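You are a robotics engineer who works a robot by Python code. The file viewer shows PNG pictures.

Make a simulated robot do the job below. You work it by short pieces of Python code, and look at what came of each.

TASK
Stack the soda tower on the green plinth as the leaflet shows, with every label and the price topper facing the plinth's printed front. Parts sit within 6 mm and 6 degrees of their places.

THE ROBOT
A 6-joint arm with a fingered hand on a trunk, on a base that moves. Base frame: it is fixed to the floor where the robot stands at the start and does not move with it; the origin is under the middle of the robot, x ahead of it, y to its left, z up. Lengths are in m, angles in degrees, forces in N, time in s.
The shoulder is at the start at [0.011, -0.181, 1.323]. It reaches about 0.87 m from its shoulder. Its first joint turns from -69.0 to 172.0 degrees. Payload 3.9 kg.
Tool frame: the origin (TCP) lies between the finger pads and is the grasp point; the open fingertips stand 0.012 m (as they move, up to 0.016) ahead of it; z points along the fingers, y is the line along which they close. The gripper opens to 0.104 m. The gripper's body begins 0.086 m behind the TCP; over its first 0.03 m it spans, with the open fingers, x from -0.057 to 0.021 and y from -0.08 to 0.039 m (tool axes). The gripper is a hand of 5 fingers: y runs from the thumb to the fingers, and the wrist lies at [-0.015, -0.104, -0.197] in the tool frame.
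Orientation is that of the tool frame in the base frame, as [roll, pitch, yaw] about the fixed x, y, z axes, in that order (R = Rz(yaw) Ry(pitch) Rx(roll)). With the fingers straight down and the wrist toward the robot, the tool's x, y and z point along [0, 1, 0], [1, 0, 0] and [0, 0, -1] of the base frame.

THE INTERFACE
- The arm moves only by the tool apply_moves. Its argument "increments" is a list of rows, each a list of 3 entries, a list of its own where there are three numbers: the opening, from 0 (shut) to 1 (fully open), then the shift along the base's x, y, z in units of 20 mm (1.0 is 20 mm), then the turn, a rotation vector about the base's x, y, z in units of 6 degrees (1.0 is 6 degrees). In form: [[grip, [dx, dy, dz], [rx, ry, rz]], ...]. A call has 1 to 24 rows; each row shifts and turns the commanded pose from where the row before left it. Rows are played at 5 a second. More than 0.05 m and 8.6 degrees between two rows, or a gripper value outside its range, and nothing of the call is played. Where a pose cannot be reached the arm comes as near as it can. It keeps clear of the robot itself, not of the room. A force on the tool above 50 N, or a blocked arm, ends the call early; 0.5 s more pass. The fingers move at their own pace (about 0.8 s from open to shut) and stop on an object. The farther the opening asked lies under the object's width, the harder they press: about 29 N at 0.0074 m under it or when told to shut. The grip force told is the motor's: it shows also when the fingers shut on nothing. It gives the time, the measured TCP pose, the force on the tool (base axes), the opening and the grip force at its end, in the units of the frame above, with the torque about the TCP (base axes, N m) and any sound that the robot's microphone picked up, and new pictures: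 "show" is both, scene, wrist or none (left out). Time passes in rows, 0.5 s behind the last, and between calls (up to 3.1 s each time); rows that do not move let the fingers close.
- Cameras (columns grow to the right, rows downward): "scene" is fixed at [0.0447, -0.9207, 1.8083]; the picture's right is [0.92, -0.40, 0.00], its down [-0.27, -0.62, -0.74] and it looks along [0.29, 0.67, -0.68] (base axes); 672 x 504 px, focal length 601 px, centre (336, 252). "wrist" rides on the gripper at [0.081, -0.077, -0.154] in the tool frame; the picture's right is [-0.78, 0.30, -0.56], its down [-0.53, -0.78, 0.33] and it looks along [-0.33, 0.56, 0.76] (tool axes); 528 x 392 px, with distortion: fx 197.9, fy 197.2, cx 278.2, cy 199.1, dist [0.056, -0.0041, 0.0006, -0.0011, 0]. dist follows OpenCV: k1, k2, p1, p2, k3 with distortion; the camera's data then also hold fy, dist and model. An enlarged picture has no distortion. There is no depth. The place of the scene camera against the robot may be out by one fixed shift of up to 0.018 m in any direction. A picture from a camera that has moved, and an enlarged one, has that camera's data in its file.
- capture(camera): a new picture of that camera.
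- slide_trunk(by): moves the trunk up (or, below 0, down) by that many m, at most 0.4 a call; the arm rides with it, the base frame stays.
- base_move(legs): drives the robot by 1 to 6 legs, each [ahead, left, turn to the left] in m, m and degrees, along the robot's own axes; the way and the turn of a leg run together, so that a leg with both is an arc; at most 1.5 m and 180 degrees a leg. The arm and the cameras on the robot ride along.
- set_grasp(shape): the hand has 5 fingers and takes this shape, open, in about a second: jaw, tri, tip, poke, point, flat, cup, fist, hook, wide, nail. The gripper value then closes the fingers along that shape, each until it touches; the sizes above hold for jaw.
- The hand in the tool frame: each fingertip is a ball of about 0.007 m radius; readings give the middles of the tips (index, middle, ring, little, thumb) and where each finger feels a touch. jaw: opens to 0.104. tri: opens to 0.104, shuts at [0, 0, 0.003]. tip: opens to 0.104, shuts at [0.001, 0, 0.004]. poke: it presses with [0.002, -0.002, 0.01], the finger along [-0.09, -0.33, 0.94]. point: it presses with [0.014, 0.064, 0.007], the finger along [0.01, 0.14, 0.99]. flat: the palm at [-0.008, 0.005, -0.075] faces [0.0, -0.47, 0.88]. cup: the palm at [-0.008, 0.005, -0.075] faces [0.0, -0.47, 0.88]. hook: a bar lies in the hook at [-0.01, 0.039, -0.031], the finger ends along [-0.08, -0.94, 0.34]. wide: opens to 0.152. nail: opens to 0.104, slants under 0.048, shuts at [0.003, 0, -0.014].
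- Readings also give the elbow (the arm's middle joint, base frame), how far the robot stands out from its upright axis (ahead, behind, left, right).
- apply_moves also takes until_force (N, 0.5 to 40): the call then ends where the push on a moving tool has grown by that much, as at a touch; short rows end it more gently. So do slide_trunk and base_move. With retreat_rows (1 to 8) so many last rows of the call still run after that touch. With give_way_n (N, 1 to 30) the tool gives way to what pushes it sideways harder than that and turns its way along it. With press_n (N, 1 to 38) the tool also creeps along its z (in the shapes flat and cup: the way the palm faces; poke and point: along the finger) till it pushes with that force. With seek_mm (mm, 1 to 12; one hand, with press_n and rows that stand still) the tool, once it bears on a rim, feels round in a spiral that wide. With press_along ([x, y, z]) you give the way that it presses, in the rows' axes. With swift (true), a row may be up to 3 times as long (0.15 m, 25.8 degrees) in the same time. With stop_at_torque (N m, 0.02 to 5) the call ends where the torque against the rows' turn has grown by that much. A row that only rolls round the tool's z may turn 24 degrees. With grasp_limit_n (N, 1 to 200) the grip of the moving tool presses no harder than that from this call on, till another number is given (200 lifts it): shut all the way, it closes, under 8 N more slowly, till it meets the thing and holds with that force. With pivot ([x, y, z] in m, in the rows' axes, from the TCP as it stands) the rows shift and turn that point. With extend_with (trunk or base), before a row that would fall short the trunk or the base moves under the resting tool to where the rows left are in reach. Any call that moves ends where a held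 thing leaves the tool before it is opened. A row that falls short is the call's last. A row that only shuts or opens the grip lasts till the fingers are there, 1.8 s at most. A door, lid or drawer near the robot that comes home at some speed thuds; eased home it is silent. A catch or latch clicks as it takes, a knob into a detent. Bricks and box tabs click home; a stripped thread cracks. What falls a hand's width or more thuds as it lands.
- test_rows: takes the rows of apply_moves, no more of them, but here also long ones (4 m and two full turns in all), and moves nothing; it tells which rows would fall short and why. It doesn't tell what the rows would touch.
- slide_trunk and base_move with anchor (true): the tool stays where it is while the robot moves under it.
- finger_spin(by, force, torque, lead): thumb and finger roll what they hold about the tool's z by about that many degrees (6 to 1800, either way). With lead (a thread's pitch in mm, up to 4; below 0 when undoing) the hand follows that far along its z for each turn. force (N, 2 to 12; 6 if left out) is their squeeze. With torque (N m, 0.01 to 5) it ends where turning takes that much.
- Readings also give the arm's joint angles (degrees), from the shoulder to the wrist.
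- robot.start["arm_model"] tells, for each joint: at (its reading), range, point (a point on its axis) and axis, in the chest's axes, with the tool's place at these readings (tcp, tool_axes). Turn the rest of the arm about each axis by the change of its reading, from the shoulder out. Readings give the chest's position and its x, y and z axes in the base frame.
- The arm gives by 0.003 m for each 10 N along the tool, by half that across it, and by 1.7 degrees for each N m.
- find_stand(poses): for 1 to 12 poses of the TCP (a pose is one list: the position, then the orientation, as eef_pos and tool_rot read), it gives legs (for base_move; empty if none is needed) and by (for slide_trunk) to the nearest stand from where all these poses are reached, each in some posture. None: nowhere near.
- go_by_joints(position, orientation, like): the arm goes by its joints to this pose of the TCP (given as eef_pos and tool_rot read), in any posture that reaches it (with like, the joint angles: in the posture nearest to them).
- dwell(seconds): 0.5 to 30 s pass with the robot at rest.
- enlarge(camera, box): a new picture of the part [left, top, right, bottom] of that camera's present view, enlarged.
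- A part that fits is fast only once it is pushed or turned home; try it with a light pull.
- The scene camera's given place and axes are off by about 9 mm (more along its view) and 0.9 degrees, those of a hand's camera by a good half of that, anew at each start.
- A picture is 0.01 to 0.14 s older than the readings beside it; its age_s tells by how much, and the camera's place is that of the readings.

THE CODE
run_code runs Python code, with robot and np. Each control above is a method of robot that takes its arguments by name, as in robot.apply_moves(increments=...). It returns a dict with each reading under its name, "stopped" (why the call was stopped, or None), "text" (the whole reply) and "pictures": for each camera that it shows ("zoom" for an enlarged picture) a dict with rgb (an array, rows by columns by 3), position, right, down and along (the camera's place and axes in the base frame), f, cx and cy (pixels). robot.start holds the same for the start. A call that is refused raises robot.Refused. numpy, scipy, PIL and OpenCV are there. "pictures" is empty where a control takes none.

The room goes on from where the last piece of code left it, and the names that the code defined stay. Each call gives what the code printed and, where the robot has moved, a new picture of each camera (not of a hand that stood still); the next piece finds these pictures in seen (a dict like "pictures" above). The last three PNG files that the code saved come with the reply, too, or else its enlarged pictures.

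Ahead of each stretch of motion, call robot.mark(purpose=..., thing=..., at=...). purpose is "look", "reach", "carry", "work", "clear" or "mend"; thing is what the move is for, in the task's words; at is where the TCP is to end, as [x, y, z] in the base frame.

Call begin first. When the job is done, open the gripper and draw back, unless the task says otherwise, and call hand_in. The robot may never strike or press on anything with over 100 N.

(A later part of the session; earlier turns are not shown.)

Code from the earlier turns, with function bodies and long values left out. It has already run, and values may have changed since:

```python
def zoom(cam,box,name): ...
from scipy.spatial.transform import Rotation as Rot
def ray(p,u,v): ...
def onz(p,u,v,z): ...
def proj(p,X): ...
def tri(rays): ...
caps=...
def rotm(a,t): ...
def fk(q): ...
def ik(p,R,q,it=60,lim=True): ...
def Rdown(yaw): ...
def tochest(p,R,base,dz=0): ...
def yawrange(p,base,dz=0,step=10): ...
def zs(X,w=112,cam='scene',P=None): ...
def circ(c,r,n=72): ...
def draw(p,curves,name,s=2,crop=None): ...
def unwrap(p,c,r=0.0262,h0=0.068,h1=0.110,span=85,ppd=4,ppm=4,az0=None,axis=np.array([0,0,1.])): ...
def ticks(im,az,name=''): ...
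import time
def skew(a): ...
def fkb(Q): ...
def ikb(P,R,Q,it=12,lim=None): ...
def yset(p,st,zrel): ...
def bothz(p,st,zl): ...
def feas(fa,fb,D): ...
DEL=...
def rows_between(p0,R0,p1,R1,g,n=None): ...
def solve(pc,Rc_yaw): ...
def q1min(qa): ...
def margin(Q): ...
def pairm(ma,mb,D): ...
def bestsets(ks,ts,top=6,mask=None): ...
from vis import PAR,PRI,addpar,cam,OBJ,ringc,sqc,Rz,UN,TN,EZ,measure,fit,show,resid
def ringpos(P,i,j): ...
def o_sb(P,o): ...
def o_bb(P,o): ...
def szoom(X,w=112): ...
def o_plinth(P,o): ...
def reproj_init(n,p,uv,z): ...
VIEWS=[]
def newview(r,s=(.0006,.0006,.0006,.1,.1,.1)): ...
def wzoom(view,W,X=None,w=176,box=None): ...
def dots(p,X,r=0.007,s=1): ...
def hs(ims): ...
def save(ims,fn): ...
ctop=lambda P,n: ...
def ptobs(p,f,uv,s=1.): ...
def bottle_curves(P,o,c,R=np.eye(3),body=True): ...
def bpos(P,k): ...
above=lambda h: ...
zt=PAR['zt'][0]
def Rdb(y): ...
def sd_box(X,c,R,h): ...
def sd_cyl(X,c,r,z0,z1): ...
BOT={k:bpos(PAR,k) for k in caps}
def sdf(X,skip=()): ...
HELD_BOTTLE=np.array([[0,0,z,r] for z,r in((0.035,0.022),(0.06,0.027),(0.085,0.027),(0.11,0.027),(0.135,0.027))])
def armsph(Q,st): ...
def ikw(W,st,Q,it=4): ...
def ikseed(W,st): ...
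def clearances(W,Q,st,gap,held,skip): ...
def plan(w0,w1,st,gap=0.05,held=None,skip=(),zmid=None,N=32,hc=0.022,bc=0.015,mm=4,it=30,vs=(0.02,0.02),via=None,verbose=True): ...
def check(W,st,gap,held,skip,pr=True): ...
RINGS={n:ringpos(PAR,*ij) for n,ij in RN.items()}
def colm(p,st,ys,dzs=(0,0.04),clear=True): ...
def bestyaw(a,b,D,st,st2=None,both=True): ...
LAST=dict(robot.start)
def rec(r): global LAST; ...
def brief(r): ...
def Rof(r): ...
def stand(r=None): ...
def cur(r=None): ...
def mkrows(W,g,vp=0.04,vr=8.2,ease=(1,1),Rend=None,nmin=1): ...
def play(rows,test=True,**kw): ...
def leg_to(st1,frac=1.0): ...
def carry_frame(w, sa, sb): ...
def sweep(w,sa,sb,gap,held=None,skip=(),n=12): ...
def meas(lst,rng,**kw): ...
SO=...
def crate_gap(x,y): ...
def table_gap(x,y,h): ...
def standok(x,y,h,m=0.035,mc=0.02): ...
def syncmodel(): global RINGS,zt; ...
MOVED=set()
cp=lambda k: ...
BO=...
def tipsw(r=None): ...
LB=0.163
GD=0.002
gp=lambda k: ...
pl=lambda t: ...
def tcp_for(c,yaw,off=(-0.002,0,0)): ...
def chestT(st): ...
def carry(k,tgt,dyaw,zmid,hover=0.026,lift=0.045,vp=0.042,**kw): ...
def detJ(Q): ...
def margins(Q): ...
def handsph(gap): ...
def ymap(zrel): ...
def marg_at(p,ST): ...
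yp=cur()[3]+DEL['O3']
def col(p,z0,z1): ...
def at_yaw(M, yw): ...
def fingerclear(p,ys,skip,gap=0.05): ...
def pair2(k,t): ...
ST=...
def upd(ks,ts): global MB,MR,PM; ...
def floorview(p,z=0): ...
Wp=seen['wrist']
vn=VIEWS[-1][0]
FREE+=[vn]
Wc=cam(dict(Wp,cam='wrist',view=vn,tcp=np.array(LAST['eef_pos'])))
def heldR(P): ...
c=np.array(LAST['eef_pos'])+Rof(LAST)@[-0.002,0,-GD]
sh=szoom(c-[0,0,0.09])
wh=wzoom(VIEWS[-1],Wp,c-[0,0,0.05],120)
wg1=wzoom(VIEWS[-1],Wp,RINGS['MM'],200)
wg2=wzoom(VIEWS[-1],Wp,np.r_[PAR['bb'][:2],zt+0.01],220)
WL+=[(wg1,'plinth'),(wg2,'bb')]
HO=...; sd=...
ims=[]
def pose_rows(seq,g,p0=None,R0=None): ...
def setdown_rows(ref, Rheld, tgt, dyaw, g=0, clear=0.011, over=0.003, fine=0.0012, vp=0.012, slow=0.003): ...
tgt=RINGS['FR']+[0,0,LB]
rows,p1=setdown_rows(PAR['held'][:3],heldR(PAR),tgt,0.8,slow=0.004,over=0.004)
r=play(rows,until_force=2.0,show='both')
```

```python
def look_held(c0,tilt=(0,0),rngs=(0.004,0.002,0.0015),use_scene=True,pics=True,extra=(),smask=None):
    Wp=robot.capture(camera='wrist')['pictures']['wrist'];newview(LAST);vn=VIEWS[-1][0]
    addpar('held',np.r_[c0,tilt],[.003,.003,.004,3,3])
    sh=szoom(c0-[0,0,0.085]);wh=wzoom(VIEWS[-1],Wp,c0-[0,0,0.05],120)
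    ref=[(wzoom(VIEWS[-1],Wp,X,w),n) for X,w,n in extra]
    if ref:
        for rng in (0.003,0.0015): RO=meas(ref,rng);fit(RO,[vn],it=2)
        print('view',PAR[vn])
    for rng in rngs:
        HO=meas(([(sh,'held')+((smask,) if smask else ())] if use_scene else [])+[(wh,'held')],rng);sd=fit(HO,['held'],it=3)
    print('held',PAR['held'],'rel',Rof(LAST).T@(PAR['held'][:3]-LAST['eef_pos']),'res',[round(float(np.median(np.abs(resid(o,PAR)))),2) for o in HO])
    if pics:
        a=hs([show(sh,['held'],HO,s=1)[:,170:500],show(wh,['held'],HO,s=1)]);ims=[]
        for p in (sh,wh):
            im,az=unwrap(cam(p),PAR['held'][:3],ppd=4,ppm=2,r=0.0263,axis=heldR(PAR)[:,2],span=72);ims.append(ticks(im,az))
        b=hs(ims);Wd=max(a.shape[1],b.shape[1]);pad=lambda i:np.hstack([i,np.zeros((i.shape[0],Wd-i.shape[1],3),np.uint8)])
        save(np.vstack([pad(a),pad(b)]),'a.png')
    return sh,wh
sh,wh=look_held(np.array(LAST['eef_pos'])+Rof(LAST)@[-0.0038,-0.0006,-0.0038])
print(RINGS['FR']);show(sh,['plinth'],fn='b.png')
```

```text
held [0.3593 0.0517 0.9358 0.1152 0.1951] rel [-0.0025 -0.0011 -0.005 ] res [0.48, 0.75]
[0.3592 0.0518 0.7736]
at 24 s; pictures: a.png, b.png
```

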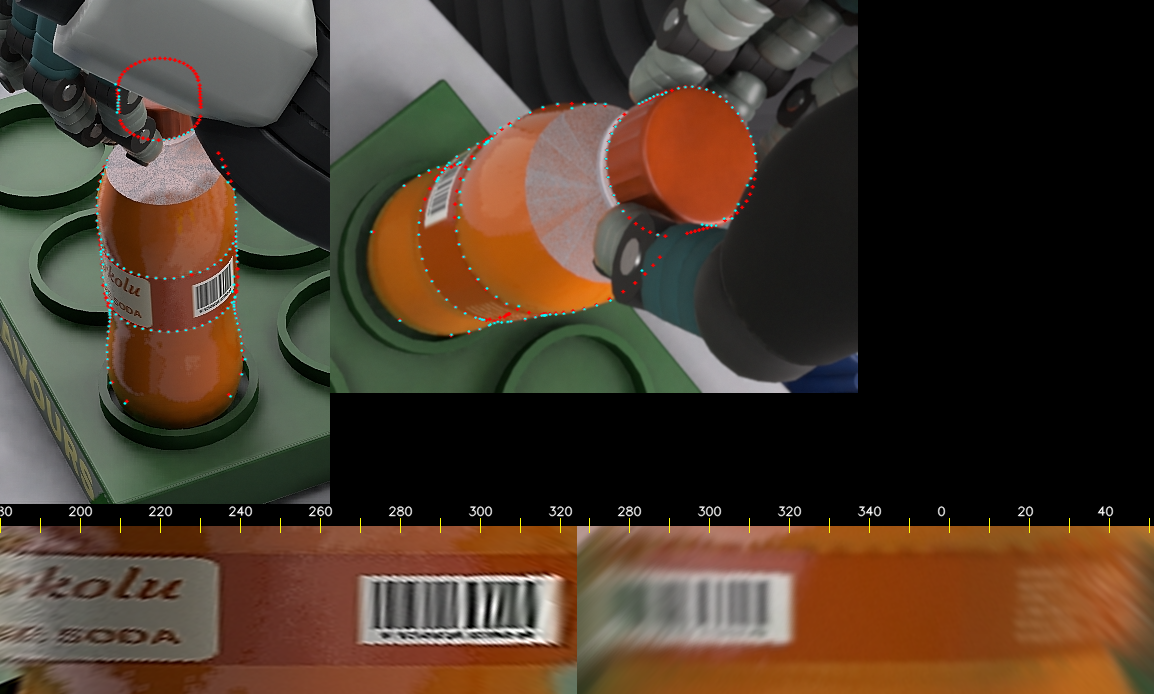

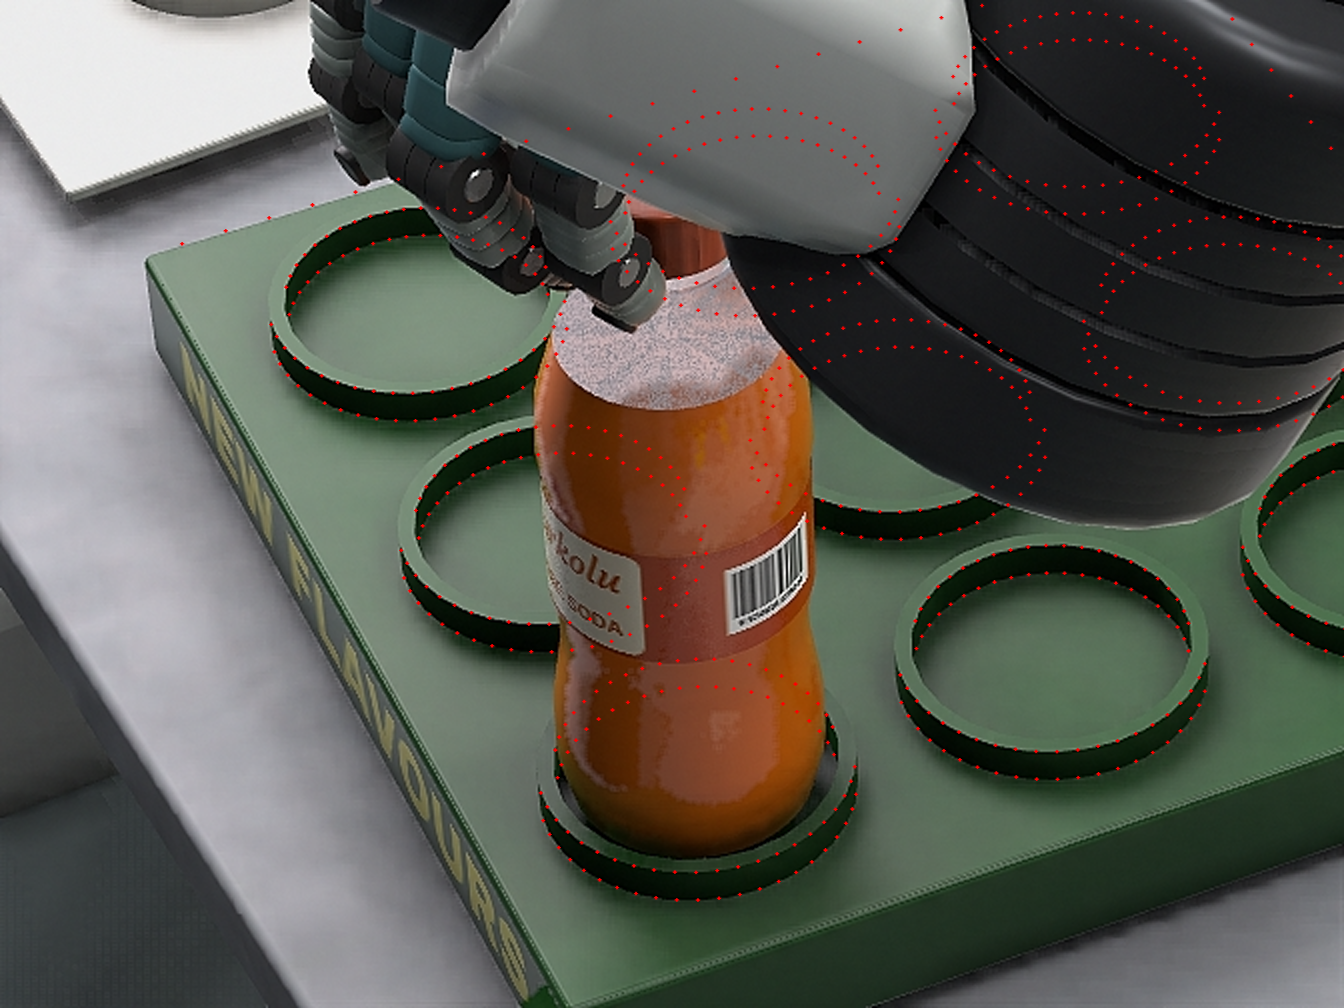

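```python
LB=0.1618;GD=0.001
BOT['FR']=RINGS['FR']+[0,0,LB]
STall=np.array([(x,y,h,dz) for x in np.arange(-0.16,0.13,0.02) for y in np.arange(-0.28,0.13,0.02) for h in range(35,111,5) if standok(x,y,h) for dz in (0.03,-0.024,-0.07,-0.12)])
YW=np.arange(0,360,6.)
def ymask(M,thr,shift=0):
    out=np.zeros(len(ST),np.uint64)
    for i,y in enumerate(YW): out|=(at_yaw(M,(y+shift)%360)>thr).astype(np.uint64)<<np.uint64(i)
    return out
def fmask(p,others,shift=0,gap=0.05,thr=0.005):
    h=handsph(gap)[:5];W=np.array([tcp_for(p,y+shift) for y in YW]);H=W[:,None,:3]+np.einsum('nij,kj->nki',Rdb(W[:,3]),h[:,:3]);d=np.full(len(YW),1.)
    for c in others: d=np.minimum(d,(sd_cyl(H,c,0.0155,c[2]-0.03,c[2])-h[:,3]).min(1))
    return np.uint64(sum(1<<i for i in range(len(YW)) if d[i]>thr))
def mcost(A,Bs):
    d=np.hypot(A[:,None,0]-Bs[None,:,0],A[:,None,1]-Bs[None,:,1]);h=np.abs(A[:,None,2]-Bs[None,:,2]);z=np.abs(A[:,None,3]-Bs[None,:,3])
    return (((d>1e-3)|(h>0.1))*(1+3*d+h/50)+(z>0.008)*(0.8+3*z)).astype(np.float32)
def dp(ks,ts,tpos,thr=5,n=None,zhi=(1.08,1.09),extra_pl=(),keep=500):
    global ST
    ST=np.vstack([np.array(stand())[None],STall]);n=n or len(ts)
    MBk={k:col(BOT[k],BOT[k][2]-GD,zhi[0]) for k in ks};MRt={t:col(tpos[t],tpos[t][2]-GD,zhi[1]) for t in ts}
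    PK={k:ymask(MBk[k],thr) for k in ks};PL={(k,t):ymask(MRt[t],thr,DEL[k]) for k in ks for t in ts}
    lev={(frozenset(),frozenset()):{0:(0.,[])}}
    for _ in range(n):
        nx={}
        for (dk,dt),V in lev.items():
            si=np.array(list(V));vc=np.array([V[s][0] for s in si],np.float32)
            for k in ks:
                if k in dk: continue
                fm=fmask(gp(k),[c for q,c in BOT.items() if q!=k and q not in dk]);pk=PK[k]&fm;pi=np.where(pk>0)[0]
                if len(pi)==0: continue
                C=vc[:,None]+mcost(ST[si],ST[pi]);src=si[C.argmin(0)];c1=C.min(0)
                for t in ts:
                    if t in dt: continue
                    pm=PL[(k,t)]&fmask(tpos[t]-[0,0,GD],[tpos[q] for q in dt]+[c for q,c in BOT.items() if q not in caps],DEL[k]);pj_=np.where(pm>0)[0]
                    if len(pj_)==0: continue
                    both=pk[pi][:,None]&pm[pj_][None];C2=np.where(both>0,c1[:,None]+mcost(ST[pi],ST[pj_]),99);a=C2.argmin(0);c2=C2.min(0)
                    D=nx.setdefault((dk|{k},dt|{t}),{})
                    for j in np.argsort(c2)[:keep*2]:
                        if c2[j]>=99: break
                        s=pj_[j]
                        if s not in D or c2[j]<D[s][0]: D[s]=(float(c2[j]),V[src[a[j]]][1]+[(k,t,pi[a[j]],s,int(both[a[j],j]))])
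        lev={key:dict(sorted(D.items(),key=lambda e:e[1][0])[:keep*2]) for key,D in nx.items() if D}
    out=sorted([v for V in lev.values() for v in V.values()],key=lambda e:e[0]);seen_=set()
    for c,pth in out:
        key=tuple((p[0],p[1]) for p in pth)
        if key in seen_: continue
        seen_.add(key);print(round(c,2))
        for k,t,a,b,m in pth: print('  ',k,t,ST[a].round(3).tolist(),ST[b].round(3).tolist() if a!=b else 'same',[int(YW[i]) for i in range(60) if m>>i&1])
        if len(seen_)>=3: break
t=time.time()
dp(['O2','O1','O5','O4'],['FL','BL','MM','BR'],{t:RINGS[t]+[0,0,LB] for t in RINGS});print(time.time()-t)
```

```text
8.18
   O2 FL [-0.057, 0.06, 56.2, -0.023] same [90, 96]
   O1 MM [0.02, 0.08, 65.0, -0.024] [0.04, 0.02, 60.0, -0.024] [78]
   O4 BL [0.06, 0.08, 90.0, -0.024] [-0.0, 0.08, 60.0, -0.024] [210]
   O5 BR [-0.0, 0.08, 60.0, -0.024] [-0.16, -0.04, 45.0, -0.024] [150]
8.21
   O4 BL [0.04, 0.08, 85.0, -0.024] [-0.0, 0.0, 60.0, -0.024] [192]
   O2 MM [-0.0, 0.0, 60.0, -0.024] same [102, 108]
   O1 FL [0.02, 0.08, 70.0, -0.024] [0.02, 0.06, 60.0, -0.024] [66]
   O5 BR [0.02, 0.06, 60.0, -0.024] [-0.16, -0.12, 55.0, -0.024] [156]
8.89
   O1 FL [0.02, 0.06, 70.0, -0.024] [0.04, 0.0, 70.0, -0.024] [78]
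   O4 BL [0.06, 0.06, 85.0, -0.024] [-0.0, 0.0, 60.0, -0.024] [192]
   O2 MM [-0.0, 0.0, 60.0, -0.024] same [102, 108]
   O5 BR [0.04, 0.08, 60.0, -0.024] [-0.02, 0.08, 35.0, -0.024] [180]
341.1459729671478
at 24 s; pictures: none, as the robot has not moved
```

```python
G50=0.050/0.104
Z3=[0,0,0]
def scan(k,t,st,st2=None,ys=None,tp=None):
    st2=st2 or st;tp=pl(t) if tp is None else tp
    ys=np.arange(30,300,3.) if ys is None else np.array(ys,float)
    a=colm(gp(k),st,ys,(0,0.04));yp=(ys+DEL[k]-st2[2]-90+180)%360-180+st2[2]+90
    b=colm(tp,st2,yp,(0,0.03));f1=fingerclear(gp(k),ys,(k,));f2=fingerclear(tp,yp,(k,))
    m=np.minimum(np.minimum(a,b),np.minimum(f1,f2)*1500);i=m.argmax()
    print(k,t,'yaw',ys[i],'->',round(yp[i],1),'margins',a[i].round(1),b[i].round(1),'fingers',f1[i].round(4),f2[i].round(4));return ys[i],yp[i]
def grip_down(wg,g=None,limit=25):
    g=g or G50;c0=cur();W=np.array([c0,np.r_[wg[:2],c0[2]-0.01,wg[3]],wg])
    return play(mkrows(W,g,vp=0.014)+[[0,Z3,Z3]],grasp_limit_n=limit)
def release_to(w1,g0=None,g1=None,lift=0.035,zmid=None,down=0.0004,**kw):
    g0=g0 or G50;g1=g1 or g0;c0=cur()
    W=plan(c0+[0,0,lift,0],w1,stand(),max(g0,g1)*0.104,None,(),zmid=zmid,hc=0.02,**kw)
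    rows=mkrows(np.vstack([c0,c0+[0,0,0.012,0],W]),lambda s:g0+(g1-g0)*np.clip((s-0.25)*2,0,1),vp=0.045,vr=8.4,ease=(1,1))
    return [[g0,Z3,Z3]]+rows
y,ypl=scan('O2','FL',stand())
wg=tcp_for(gp('O2'),y)
rows=release_to(wg+[0,0,0.036,0]);print(len(rows))
```

```text
O2 FL yaw 93.0 -> 242.5 margins 8.0 10.4 fingers 0.0159 0.1122
{'ik': 0.0, 'margin': 3.893, 'arm': 0.046, 'hand': 0.02, 'held': 1.0, 'trunk': 0.087, 'dq': 10.092, 'len': 0.463, 'ztop': 0.967} at (np.int64(6), np.int64(8))
28
at 24 s; pictures: none, as the robot has not moved
```

```python
def merged(rows):
    k=int(np.ceil(len(rows)/24));out=[]
    for i in range(0,len(rows),k):
        ch=rows[i:i+k];R=Rot.identity()
        for r in ch:R=Rot.from_rotvec(np.radians(np.array(r[2])*6))*R
        out.append([ch[-1][0],np.sum([r[1] for r in ch],0).tolist(),(np.degrees(R.as_rotvec())/6).tolist()])
    return out
def play(rows,test=True,split=None,**kw):
    if test:
        tx=robot.test_rows(increments=merged(rows))['text']
        if 'would fall short' in tx: print('NOT PLAYED:',tx);return None
    while rows:
        k=len(rows) if len(rows)<=24 else (split or max(len(rows)-24,4) if len(rows)<=48 else 24);split=None
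        r=rec(robot.apply_moves(increments=rows[:k],**kw));rows=rows[k:]
        if r['stopped']:break
    brief(r);return r
ok=lambda r:r is not None and not r['stopped']
robot.mark(purpose='reach',thing='orange soda bottle',at=wg[:3].tolist())
r=play(rows)
if ok(r):
    Wp=robot.capture(camera='wrist')['pictures']['wrist'];newview(LAST)
    p=wzoom(VIEWS[-1],Wp,BOT['O2']-[0,0,0.02],176);o=measure(p,'O2',0.003);print('cap residual px',np.median(np.abs(resid(o,PAR))),len(o['idx']))
    if np.median(np.abs(resid(o,PAR)))<5: r=grip_down(wg)
    save([show(p,['O2'],s=1),show(szoom(BOT['FR']-[0,0,0.08]),['plinth'],s=1)],'a.png')
```

```text
pos [0.5031, 0.4878, 0.9451] rot [179.9, 0.1, 93.0] F [1.0, -0.7, 0.0] gap 0.0507 0.1 base [-0.0573, 0.0598, 56.2] chest [-0.0716, 0.039, 1.2984] t 31.5  
   > joints allow a turn about the tool's z of: [20.0, -110.0]
cap residual px 1.6178103856119086 58
pos [0.502, 0.4879, 0.9091] rot [180.0, 0.0, 92.6] F [0.1, -0.2, -0.3] gap 0.0221 19.0 base [-0.0573, 0.0598, 56.2] chest [-0.0715, 0.039, 1.2984] t 34.2  
   > touch: [[0.0038, 0.0128, 0.0047], [-0.0083, 0.0123, 0.0048], -, -, [0.0008, -0.0154, 0.0032]]
   > joints allow a turn about the tool's z of: [10.0, -100.0]
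at 34 s; pictures: scene, wrist, a.png
```

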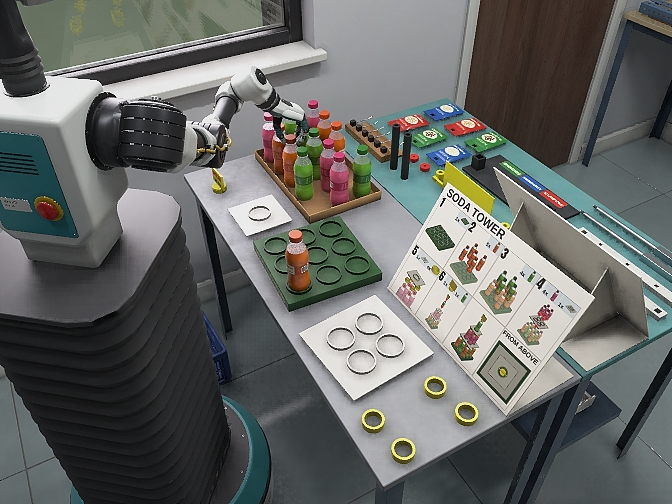

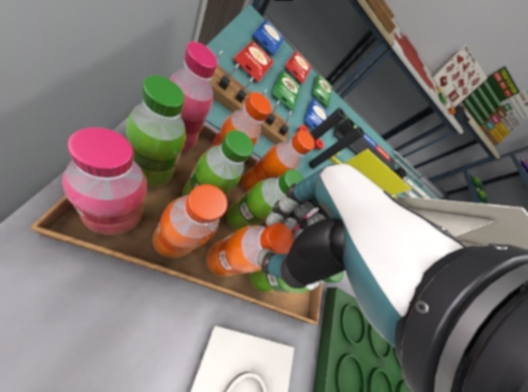

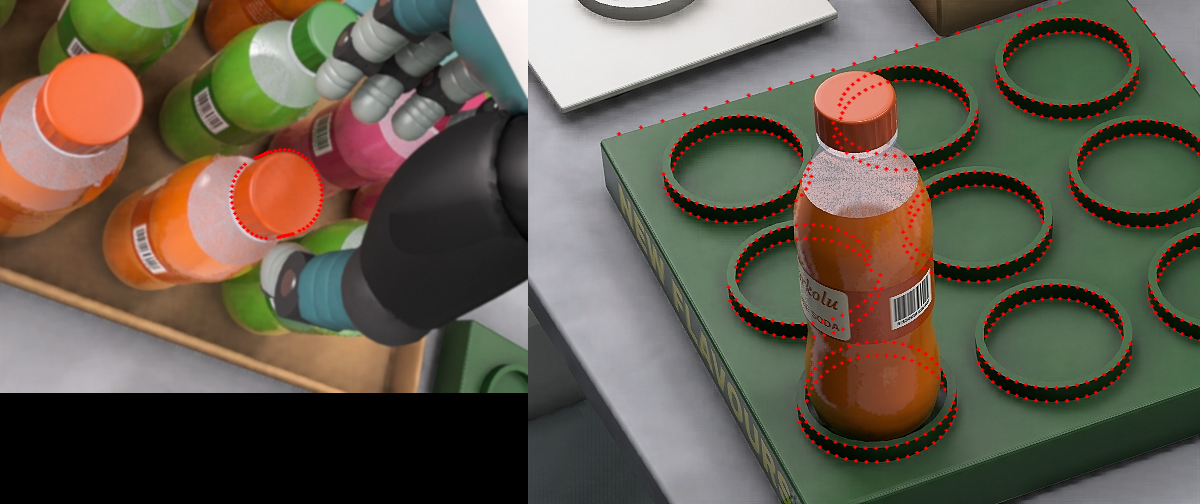

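```python
def labels(ks,fn='b.png',cams='w'):
    Wp=robot.capture(camera='wrist')['pictures']['wrist'];newview(LAST);ims=[]
    for k,cm in zip(ks,cams*len(ks)):
        p=wzoom(VIEWS[-1],Wp,BOT[k]-[0,0,0.09],88) if cm=='w' else szoom(BOT[k]-[0,0,0.08])
        im,az=unwrap(cam(p),BOT[k],ppd=3,ppm=2,r=0.0263,span=75);ims.append(ticks(im,az,k))
    while len(ims)%3: ims.append(ims[0]*0)
    save(np.vstack([np.hstack(ims[i:i+3]) for i in range(0,len(ims),3)]),fn)
def recheck(k,mask=None,body=True):
    addpar('held',np.r_[BOT[k],0,0],[.003,.003,.0003,.05,.05]);p=szoom(BOT[k]-[0,0,0.08]);OBJ['heldcap']=lambda P,o:bottle_curves(P,o,P['held'][:3],heldR(P),body=False)
    for rng in (0.003,0.0015): O=meas([(p,'held' if body else 'heldcap')+((mask,) if mask else ())],rng);fit(O,['held'],it=3)
    print(k,'off (mm)',((PAR['held'][:3]-BOT[k])*1000).round(1));return PAR['held'][:3].copy()
recheck('FR');BOT['P3']=recheck('P3');PAR['P3']=BOT['P3'][:2].copy();MOVED.add('P3')
labels(['G2','P4','P1','G3','O1','G4','P3','FR','O4'],cams='wwwwwwssw')
def carry(k,tgt,yaw1,zmid,hover=0.026,lift=0.045,vp=0.042,**kw):
    c0=cur();st=stand();w1=tcp_for(tgt,yaw1)+[0,0,hover,0]
    W=plan(c0+[0,0,lift,0],w1,st,0.03,HELD_BOTTLE,(k,),zmid=zmid,**kw)
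    W=np.vstack([c0,W]);rows=mkrows(W,0,vp=vp,vr=8.5);print(len(rows),'rows');return rows,W
rows,W=carry('O2',pl('FL'),cur()[3]+DEL['O2'],1.09,it=50);print(W[::4])
```

```text
FR off (mm) [-0.5  0.2  0. ]
P3 off (mm) [0.3 0.1 0. ]
{'ik': 0.0, 'margin': 5.01, 'arm': 0.051, 'hand': 0.046, 'held': 0.015, 'trunk': 0.064, 'dq': 6.122, 'len': 0.344, 'ztop': 0.993} at (np.int64(22), np.int64(5))
20 rows
[[  0.502    0.4879   0.9091  92.6   ]
 [  0.4918   0.4824   0.9654 106.3726]
 [  0.4585   0.4572   0.9787 124.7701]
 [  0.4345   0.4162   0.9883 143.2455]
 [  0.4154   0.3695   0.9928 161.8314]
 [  0.3974   0.3219   0.9919 180.5456]
 [  0.3796   0.275    0.9859 199.3865]
 [  0.3632   0.2323   0.9759 218.3322]
 [  0.3529   0.2058   0.9636 237.343 ]]
at 34 s; pictures: b.png
```

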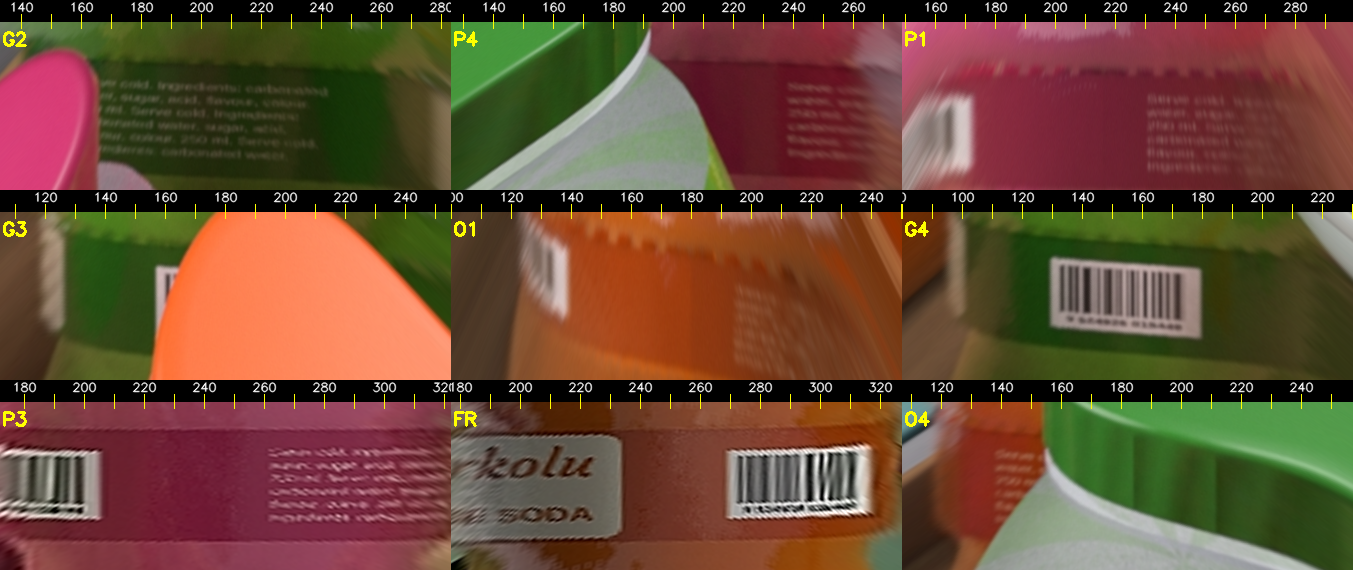

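```python
DEL.update(G2=217.5,P4=139.5,G3=115,O4=240)
robot.mark(purpose='carry',thing='orange soda bottle',at=pl('FL').tolist())
BOT.pop('O2');MOVED.add('O2')
r=play(rows)
capnow=lambda:np.array(LAST['eef_pos'])+Rof(LAST)@[-0.003,-0.0005,-0.002]
if ok(r): sh,wh=look_held(capnow(),extra=[(RINGS['MM'],220,'plinth')])
```

```text
pos [0.3529, 0.2059, 0.9607] rot [179.9, -0.2, -117.4] F [0.2, -0.1, -2.6] gap 0.0176 24.6 base [-0.0573, 0.0598, 56.2] chest [-0.0706, 0.0361, 1.2978] t 38.7  
   > touch: [[0.0048, 0.0126, 0.0035], [-0.0104, 0.014, 0.0051], -, -, [-0.0004, -0.0142, 0.0033]]
   > joints allow a turn about the tool's z of: [110.0, -10.0]
view [-0.0005  0.0002 -0.0002  0.0277  0.0536  0.0007]
held [ 0.3553  0.2114  0.9598 -1.9079 -0.5855] rel [-0.006   0.0004  0.0008] res [0.84, 0.65]
at 39 s; pictures: scene, wrist, a.png
```

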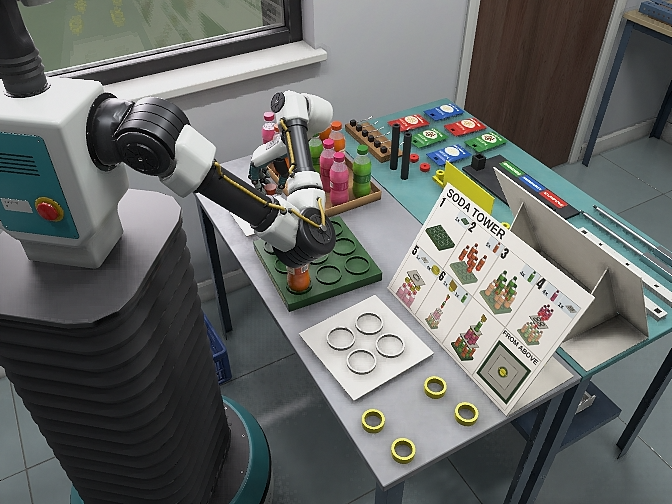

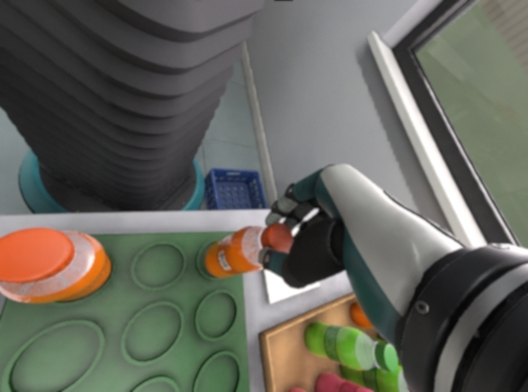

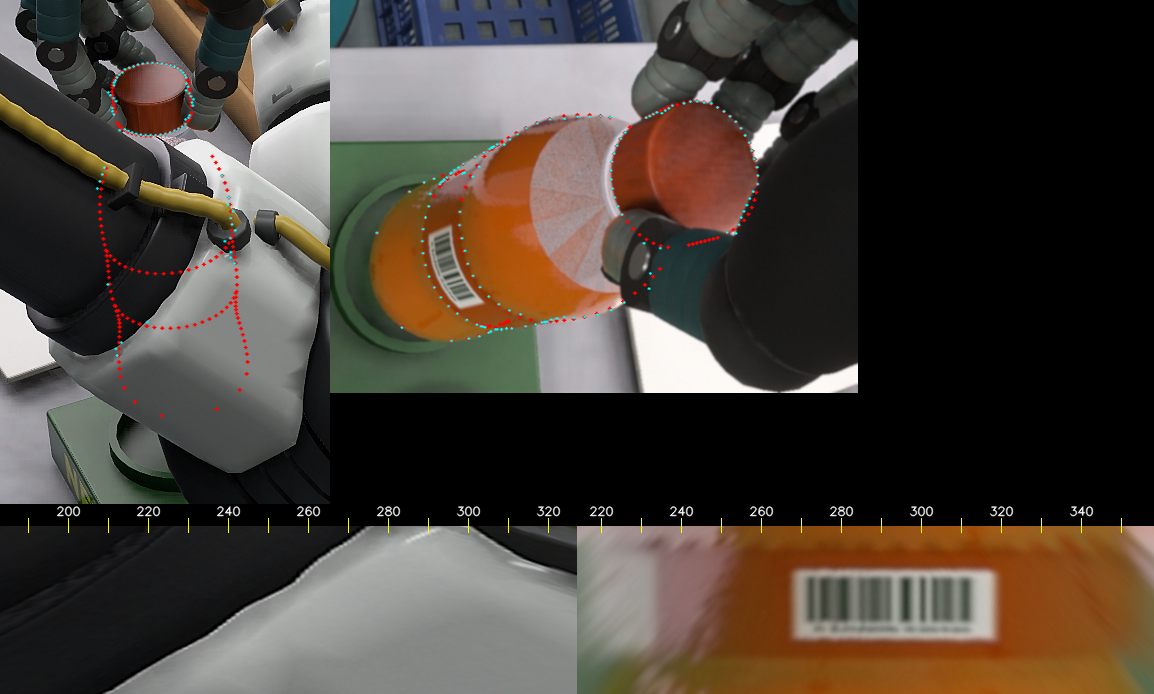

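```python
for rng in (0.002,0.0015):
    HO=meas([(sh,'held',lambda uv,X:X[:,2]>PAR['held'][2]-0.017),(wh,'held')],rng);sd=fit(HO,['held'],it=3)
print(PAR['held'],sd)
Wc=cam(dict(seen['wrist'],cam='wrist',view=VIEWS[-1][0],tcp=np.array(LAST['eef_pos'])))
pb=wzoom(VIEWS[-1],seen['wrist'],box=[160,140,292,238]);save(pb['rgb'],'c.png');pblue=pb
def setdown(t,dyaw,tgt=None,thing='orange soda bottle'):
    tgt=RINGS[t]+[0,0,LB] if tgt is None else tgt
    rows,p1=setdown_rows(PAR['held'][:3],heldR(PAR),tgt,dyaw,slow=0.002,over=0.0028)
    robot.mark(purpose='carry',thing=thing,at=p1.tolist())
    r=play(rows,until_force=2.0);print('expected',p1);BOT[t]=tgt.copy();return r
C=None
r=setdown('FL',3.0)
sh,wh=look_held(BOT['FL'],smask=lambda uv,X:X[:,2]>PAR['held'][2]-0.017,extra=[(RINGS['MM'],220,'plinth')]);print(BOT['FL'])
```

```text
[ 0.3554  0.2113  0.9599 -1.8813 -0.5851] {'held': array([0.0001, 0.0003, 0.0002, 0.1607, 0.0987])}
pos [0.3509, 0.2007, 0.9351] rot [178.5, 1.3, -114.6] F [-0.3, 0.2, -2.2] gap 0.0174 25.2 base [-0.0573, 0.0598, 56.2] chest [-0.0707, 0.0358, 1.2977] t 41.2 STOP stopped in row 9: the force on the tool changed by as much as was asked; the commanded pose now lies on the row's line, as far along as the tool got
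   > touch: [[0.005, 0.013, 0.004], [-0.0086, 0.0138, 0.0047], -, -, [-0.0003, -0.0139, 0.0025]]
   > joints allow a turn about the tool's z of: [110.0, -10.0]
   > stopped in row 9: the force on the tool changed by as much as was asked; the commanded pose now lies on the row's line, as far along as the tool got
expected [0.3516 0.2021 0.936 ]
view [-0.0002 -0.0001 -0.0004 -0.0028  0.0208  0.0173]
held [ 0.3537  0.2062  0.9353 -0.324  -0.0486] rel [-0.0062 -0.0003 -0.0001] res [0.85, 0.7]
[0.3538 0.2076 0.9354]
at 41 s; pictures: scene, wrist, c.png, a.png
```

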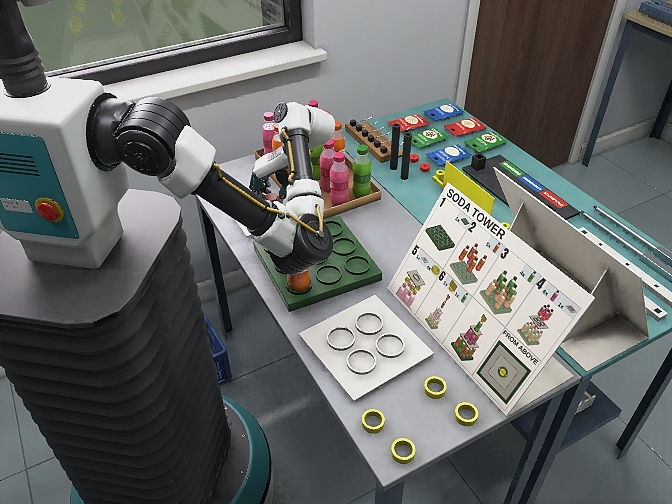

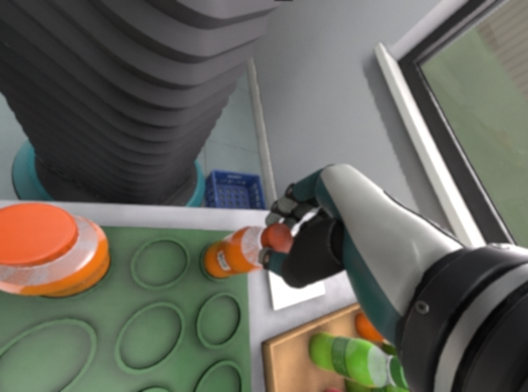

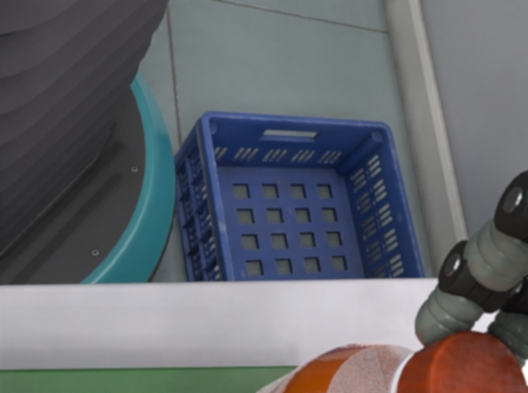

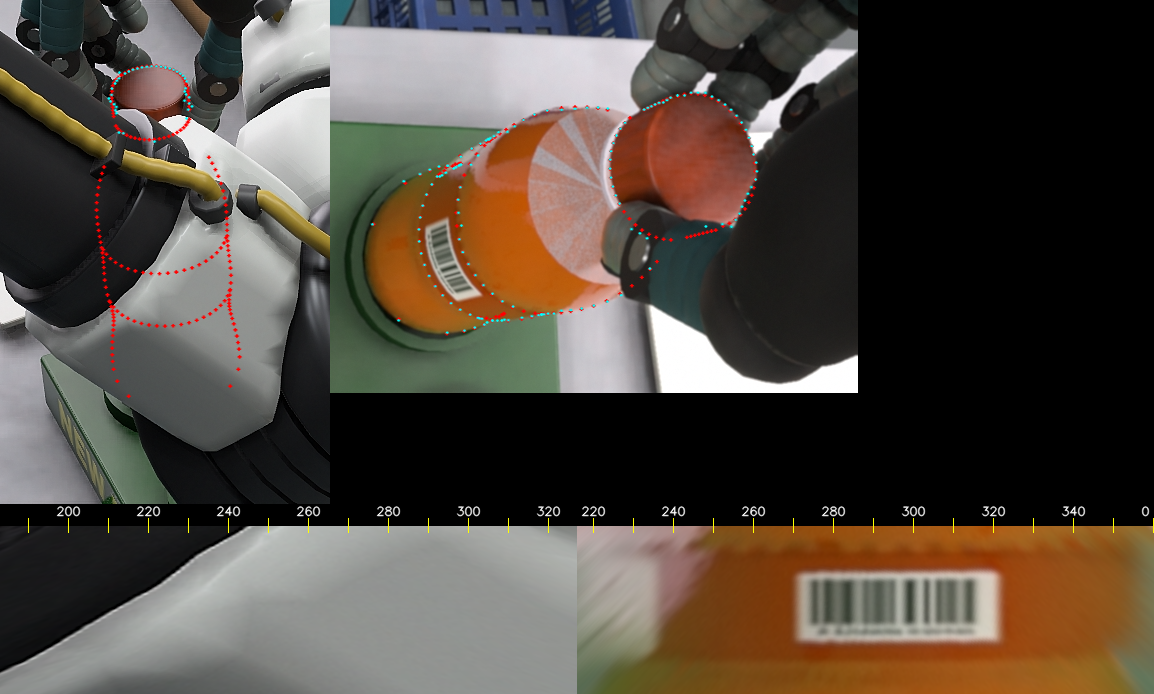

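```python
def foot(): return PAR['held'][:3]-heldR(PAR)[:,2]*LB
def nudge(tgt,dyaw=0,dz=0,n=2):
    p0=np.array(LAST['eef_pos']);R0=Rof(LAST);d=np.r_[(tgt-foot())[:2],dz]
    return pose_rows([(p0+d*(i+1)/n,Rz(dyaw*(i+1)/n)@R0) for i in range(n)],0)
print('foot off',(foot()-RINGS['FL'])*1000)
robot.mark(purpose='carry',thing='orange soda bottle',at=LAST['eef_pos'])
r=play(nudge(RINGS['FL']))
sh,wh=look_held(BOT['FL'],smask=lambda uv,X:X[:,2]>PAR['held'][2]-0.017,extra=[(RINGS['MM'],220,'plinth')]);print('foot off',(foot()-RINGS['FL'])*1000)
cb=cam(pblue)
for z in (0.15,0.17,0.2):print(z,'rim',onz(cb,201,116,z),onz(cb,226,280,z),onz(cb,388,124,z))
print('floor',onz(cb,175,160,0),onz(cb,186,280,0))
```

```text
foot off [ 0.0044 -2.3146 -0.0544]
pos [0.3521, 0.2029, 0.9362] rot [178.5, 1.3, -114.6] F [0.0, -0.1, -1.3] gap 0.0167 24.6 base [-0.0573, 0.0598, 56.2] chest [-0.0708, 0.0357, 1.2978] t 42.4  
   > touch: [[0.0039, 0.0135, 0.0044], [-0.0092, 0.0124, 0.0034], -, -, [0.0023, -0.0147, 0.0037]]
   > joints allow a turn about the tool's z of: [110.0, -10.0]
view [-0.0008  0.0003  0.0003  0.0225  0.0561 -0.0063]
held [ 0.3545  0.2068  0.9356 -0.1543  0.6937] rel [-0.0045 -0.0005  0.0007] res [0.37, 0.58]
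foot off [-1.3411 -1.2319  0.2418]
0.15 rim [-0.1852  0.3799  0.15  ] [0.0483 0.4138 0.15  ] [-0.2366  0.675   0.15  ]
0.17 rim [-0.1734  0.3741  0.17  ] [0.0554 0.4073 0.17  ] [-0.2236  0.6631  0.17  ]
0.2 rim [-0.1556  0.3653  0.2   ] [0.0659 0.3975 0.2   ] [-0.2043  0.6451  0.2   ]
floor [-0.1895  0.3854  0.    ] [0.0007 0.4046 0.    ]
at 42 s; pictures: scene, wrist, a.png
```

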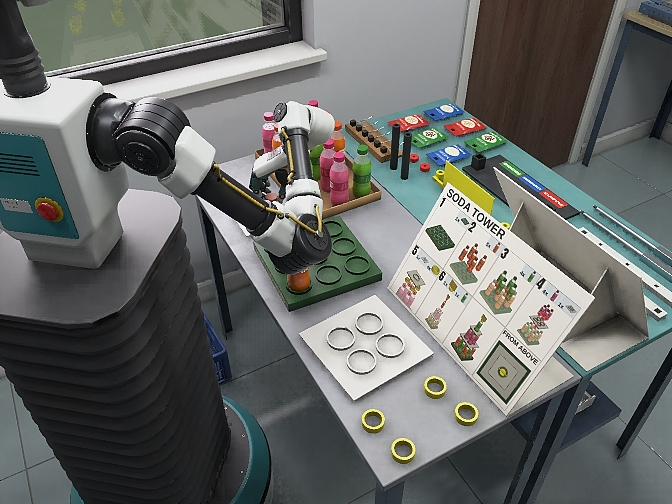

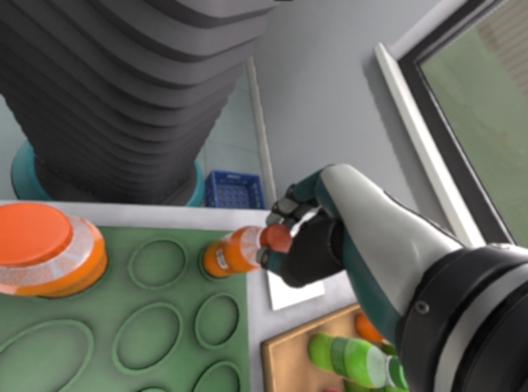

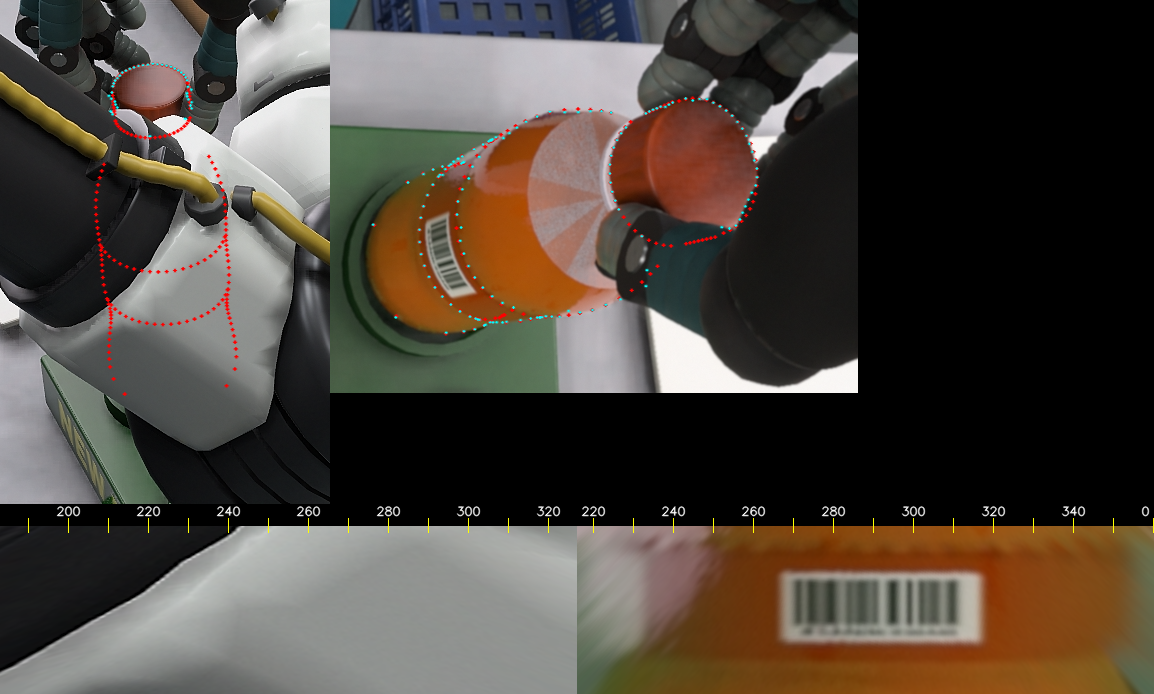

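```python
def fixrows(tgt,dyaw,up=0.0012):
    p0=np.array(LAST['eef_pos']);R0=Rof(LAST);C=Rz(dyaw)@heldR(PAR).T;ref=PAR['held'][:3]
    p1=np.r_[tgt[:2],ref[2]+up]+C@(p0-ref)
    return pose_rows([(p0+[0,0,up],R0),(p1,C@R0)],0)
robot.mark(purpose='mend',thing='orange soda bottle',at=LAST['eef_pos'])
r=play(fixrows(BOT['FL'],4.5))
sh,wh=look_held(BOT['FL'],smask=lambda uv,X:X[:,2]>PAR['held'][2]-0.017,extra=[(RINGS['MM'],220,'plinth')]);print('foot off',(foot()-RINGS['FL'])*1000,LAST['fingertips'])
```

```text
pos [0.3527, 0.2042, 0.9367] rot [178.9, 1.8, -110.2] F [0.5, 0.4, -2.4] gap 0.0161 24.9 base [-0.0573, 0.0598, 56.2] chest [-0.0707, 0.0361, 1.2978] t 43.3  
   > touch: [[0.0047, 0.0123, 0.0036], [-0.0086, 0.0126, 0.0041], -, -, [0.0013, -0.0147, 0.0027]]
   > joints allow a turn about the tool's z of: [120.0, 0.0]
view [-0.0001  0.0002  0.0003  0.0159  0.0061 -0.019 ]
held [0.3547 0.2087 0.9362 0.6074 0.2564] rel [-0.0049 -0.0004  0.0006] res [0.26, 0.68]
foot off [0.167  2.828  0.8705] [[0.0068, 0.0154, 0.0033], [-0.0108, 0.0166, 0.004], [-0.0271, 0.0094, -0.0002], [-0.0424, 0.0109, -0.0127], [0.002, -0.0201, 0.0029]]
at 43 s; pictures: scene, wrist, a.png
```

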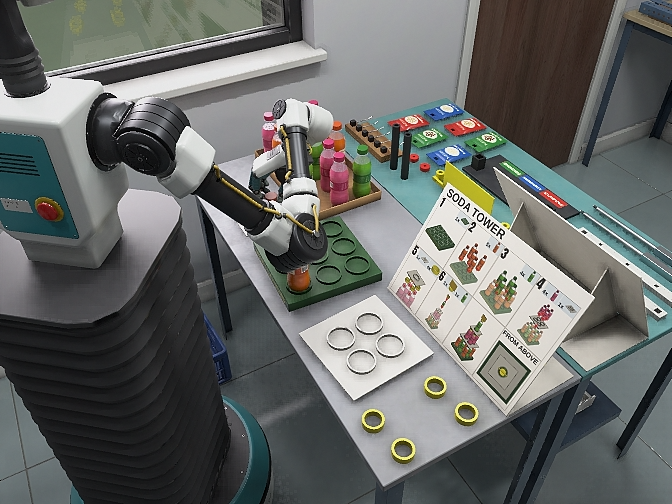

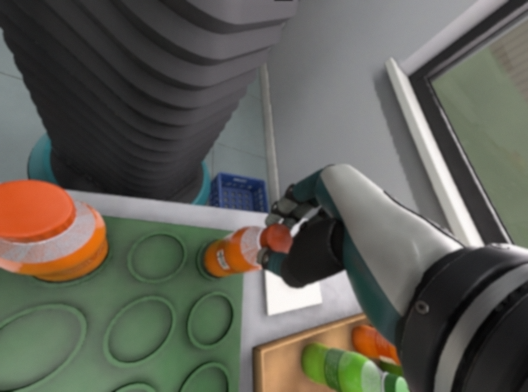

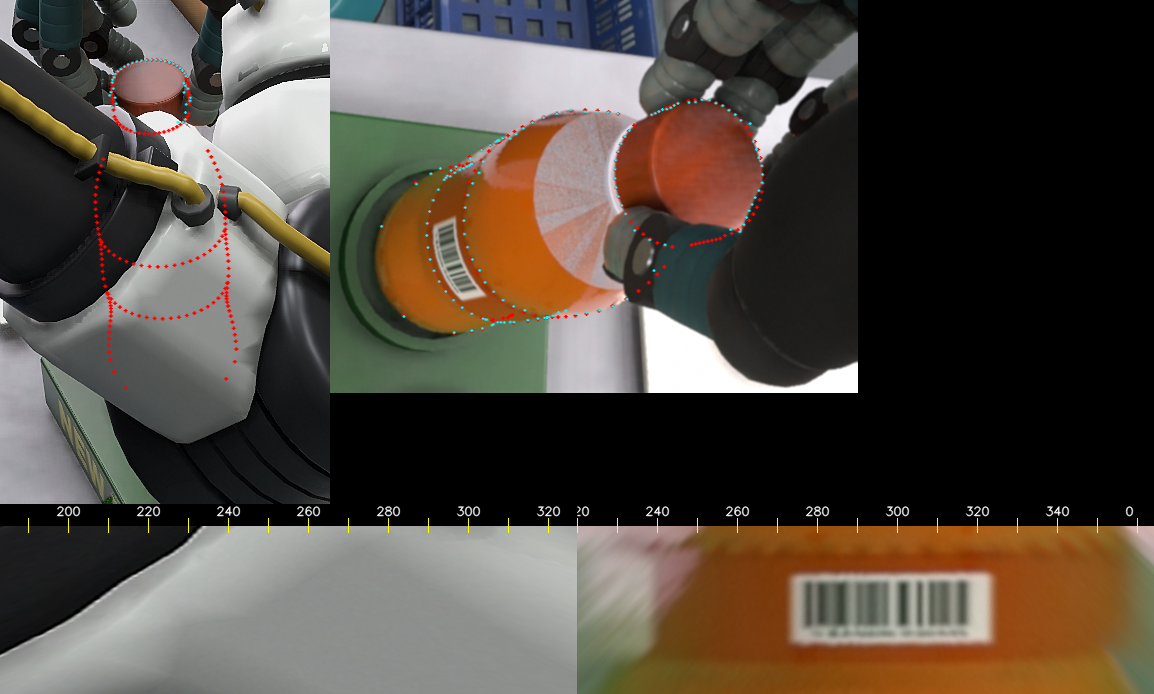

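```python
def land(tgt,dyaw,press=0.0005):
    # hanging free: shift the foot over the target, then sink onto it
    p0=np.array(LAST['eef_pos']);R0=Rof(LAST);f=foot();R1=Rz(dyaw)@R0
    p1=np.r_[tgt[:2],f[2]]+Rz(dyaw)@(p0-f);h=f[2]-tgt[2]+press;n=max(1,int(np.ceil(h/0.002)))
    return pose_rows([(p1,R1),(p1,R1)]+[(p1-[0,0,h*(i+1)/n],R1) for i in range(n)],0)
robot.mark(purpose='carry',thing='orange soda bottle',at=LAST['eef_pos'])
r=play(land(RINGS['FL'],-1.5,0.0003))
sh,wh=look_held(BOT['FL'],smask=lambda uv,X:X[:,2]>PAR['held'][2]-0.017,extra=[(RINGS['MM'],220,'plinth')]);print('foot off',(foot()-RINGS['FL'])*1000)
def crate_gap(x,y):
    a=np.array([-0.176,0.374]);b=np.array([0.205,0.428]);u=(b-a)/np.linalg.norm(b-a);t=np.clip((np.array([x,y])-a)@u,0,np.linalg.norm(b-a))
    return np.linalg.norm(np.array([x,y])-a-u*t)-0.285
dz=stand()[3]
for sa,sb in [((0.02,0.08,65),(0.04,0.02,60)),((0.03,0.07,68),(0.04,0.0,62)),((0.03,0.07,70),(0.04,-0.02,65)),((0.03,0.07,70),(0.04,-0.04,68))]:
    print(sa,sb,round(crate_gap(*sa[:2]),3),round(table_gap(*sa),3),round(table_gap(*sb),3));scan('O1','MM',sa+(dz,),sb+(dz,),np.arange(50,110,3))
```

```text
pos [0.3515, 0.2026, 0.937] rot [179.1, 1.9, -111.4] F [-0.5, 1.3, -1.0] gap 0.0161 24.9 base [-0.0573, 0.0598, 56.2] chest [-0.0708, 0.0359, 1.2978] t 44.3  
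   > touch: [[0.0049, 0.0118, 0.0038], [-0.009, 0.013, 0.0042], -, -, [0.0004, -0.0152, 0.0029]]
   > joints allow a turn about the tool's z of: [120.0, -10.0]
view [-0.0006  0.     -0.0001  0.0049  0.0542  0.008 ]
held [ 0.3538  0.2061  0.9356  0.7774 -0.0079] rel [-0.004  -0.0009  0.0015] res [0.63, 0.61]
foot off [-0.0521  0.6935  0.2294]
(0.02, 0.08, 65) (0.04, 0.02, 60) 0.034 0.058 0.042
O1 MM yaw 77.0 -> 262.5 margins 6.6 11.7 fingers 0.0165 0.0384
(0.03, 0.07, 68) (0.04, 0.0, 62) 0.045 0.051 0.045
O1 MM yaw 77.0 -> 262.5 margins 8.2 11.7 fingers 0.0165 0.0384
(0.03, 0.07, 70) (0.04, -0.02, 65) 0.045 0.053 0.048
O1 MM yaw 77.0 -> 262.5 margins 9.8 14.7 fingers 0.0165 0.0384
(0.03, 0.07, 70) (0.04, -0.04, 68) 0.045 0.053 0.053
O1 MM yaw 77.0 -> 262.5 margins 9.8 13.9 fingers 0.0165 0.0384
at 44 s; pictures: scene, wrist, a.png
```

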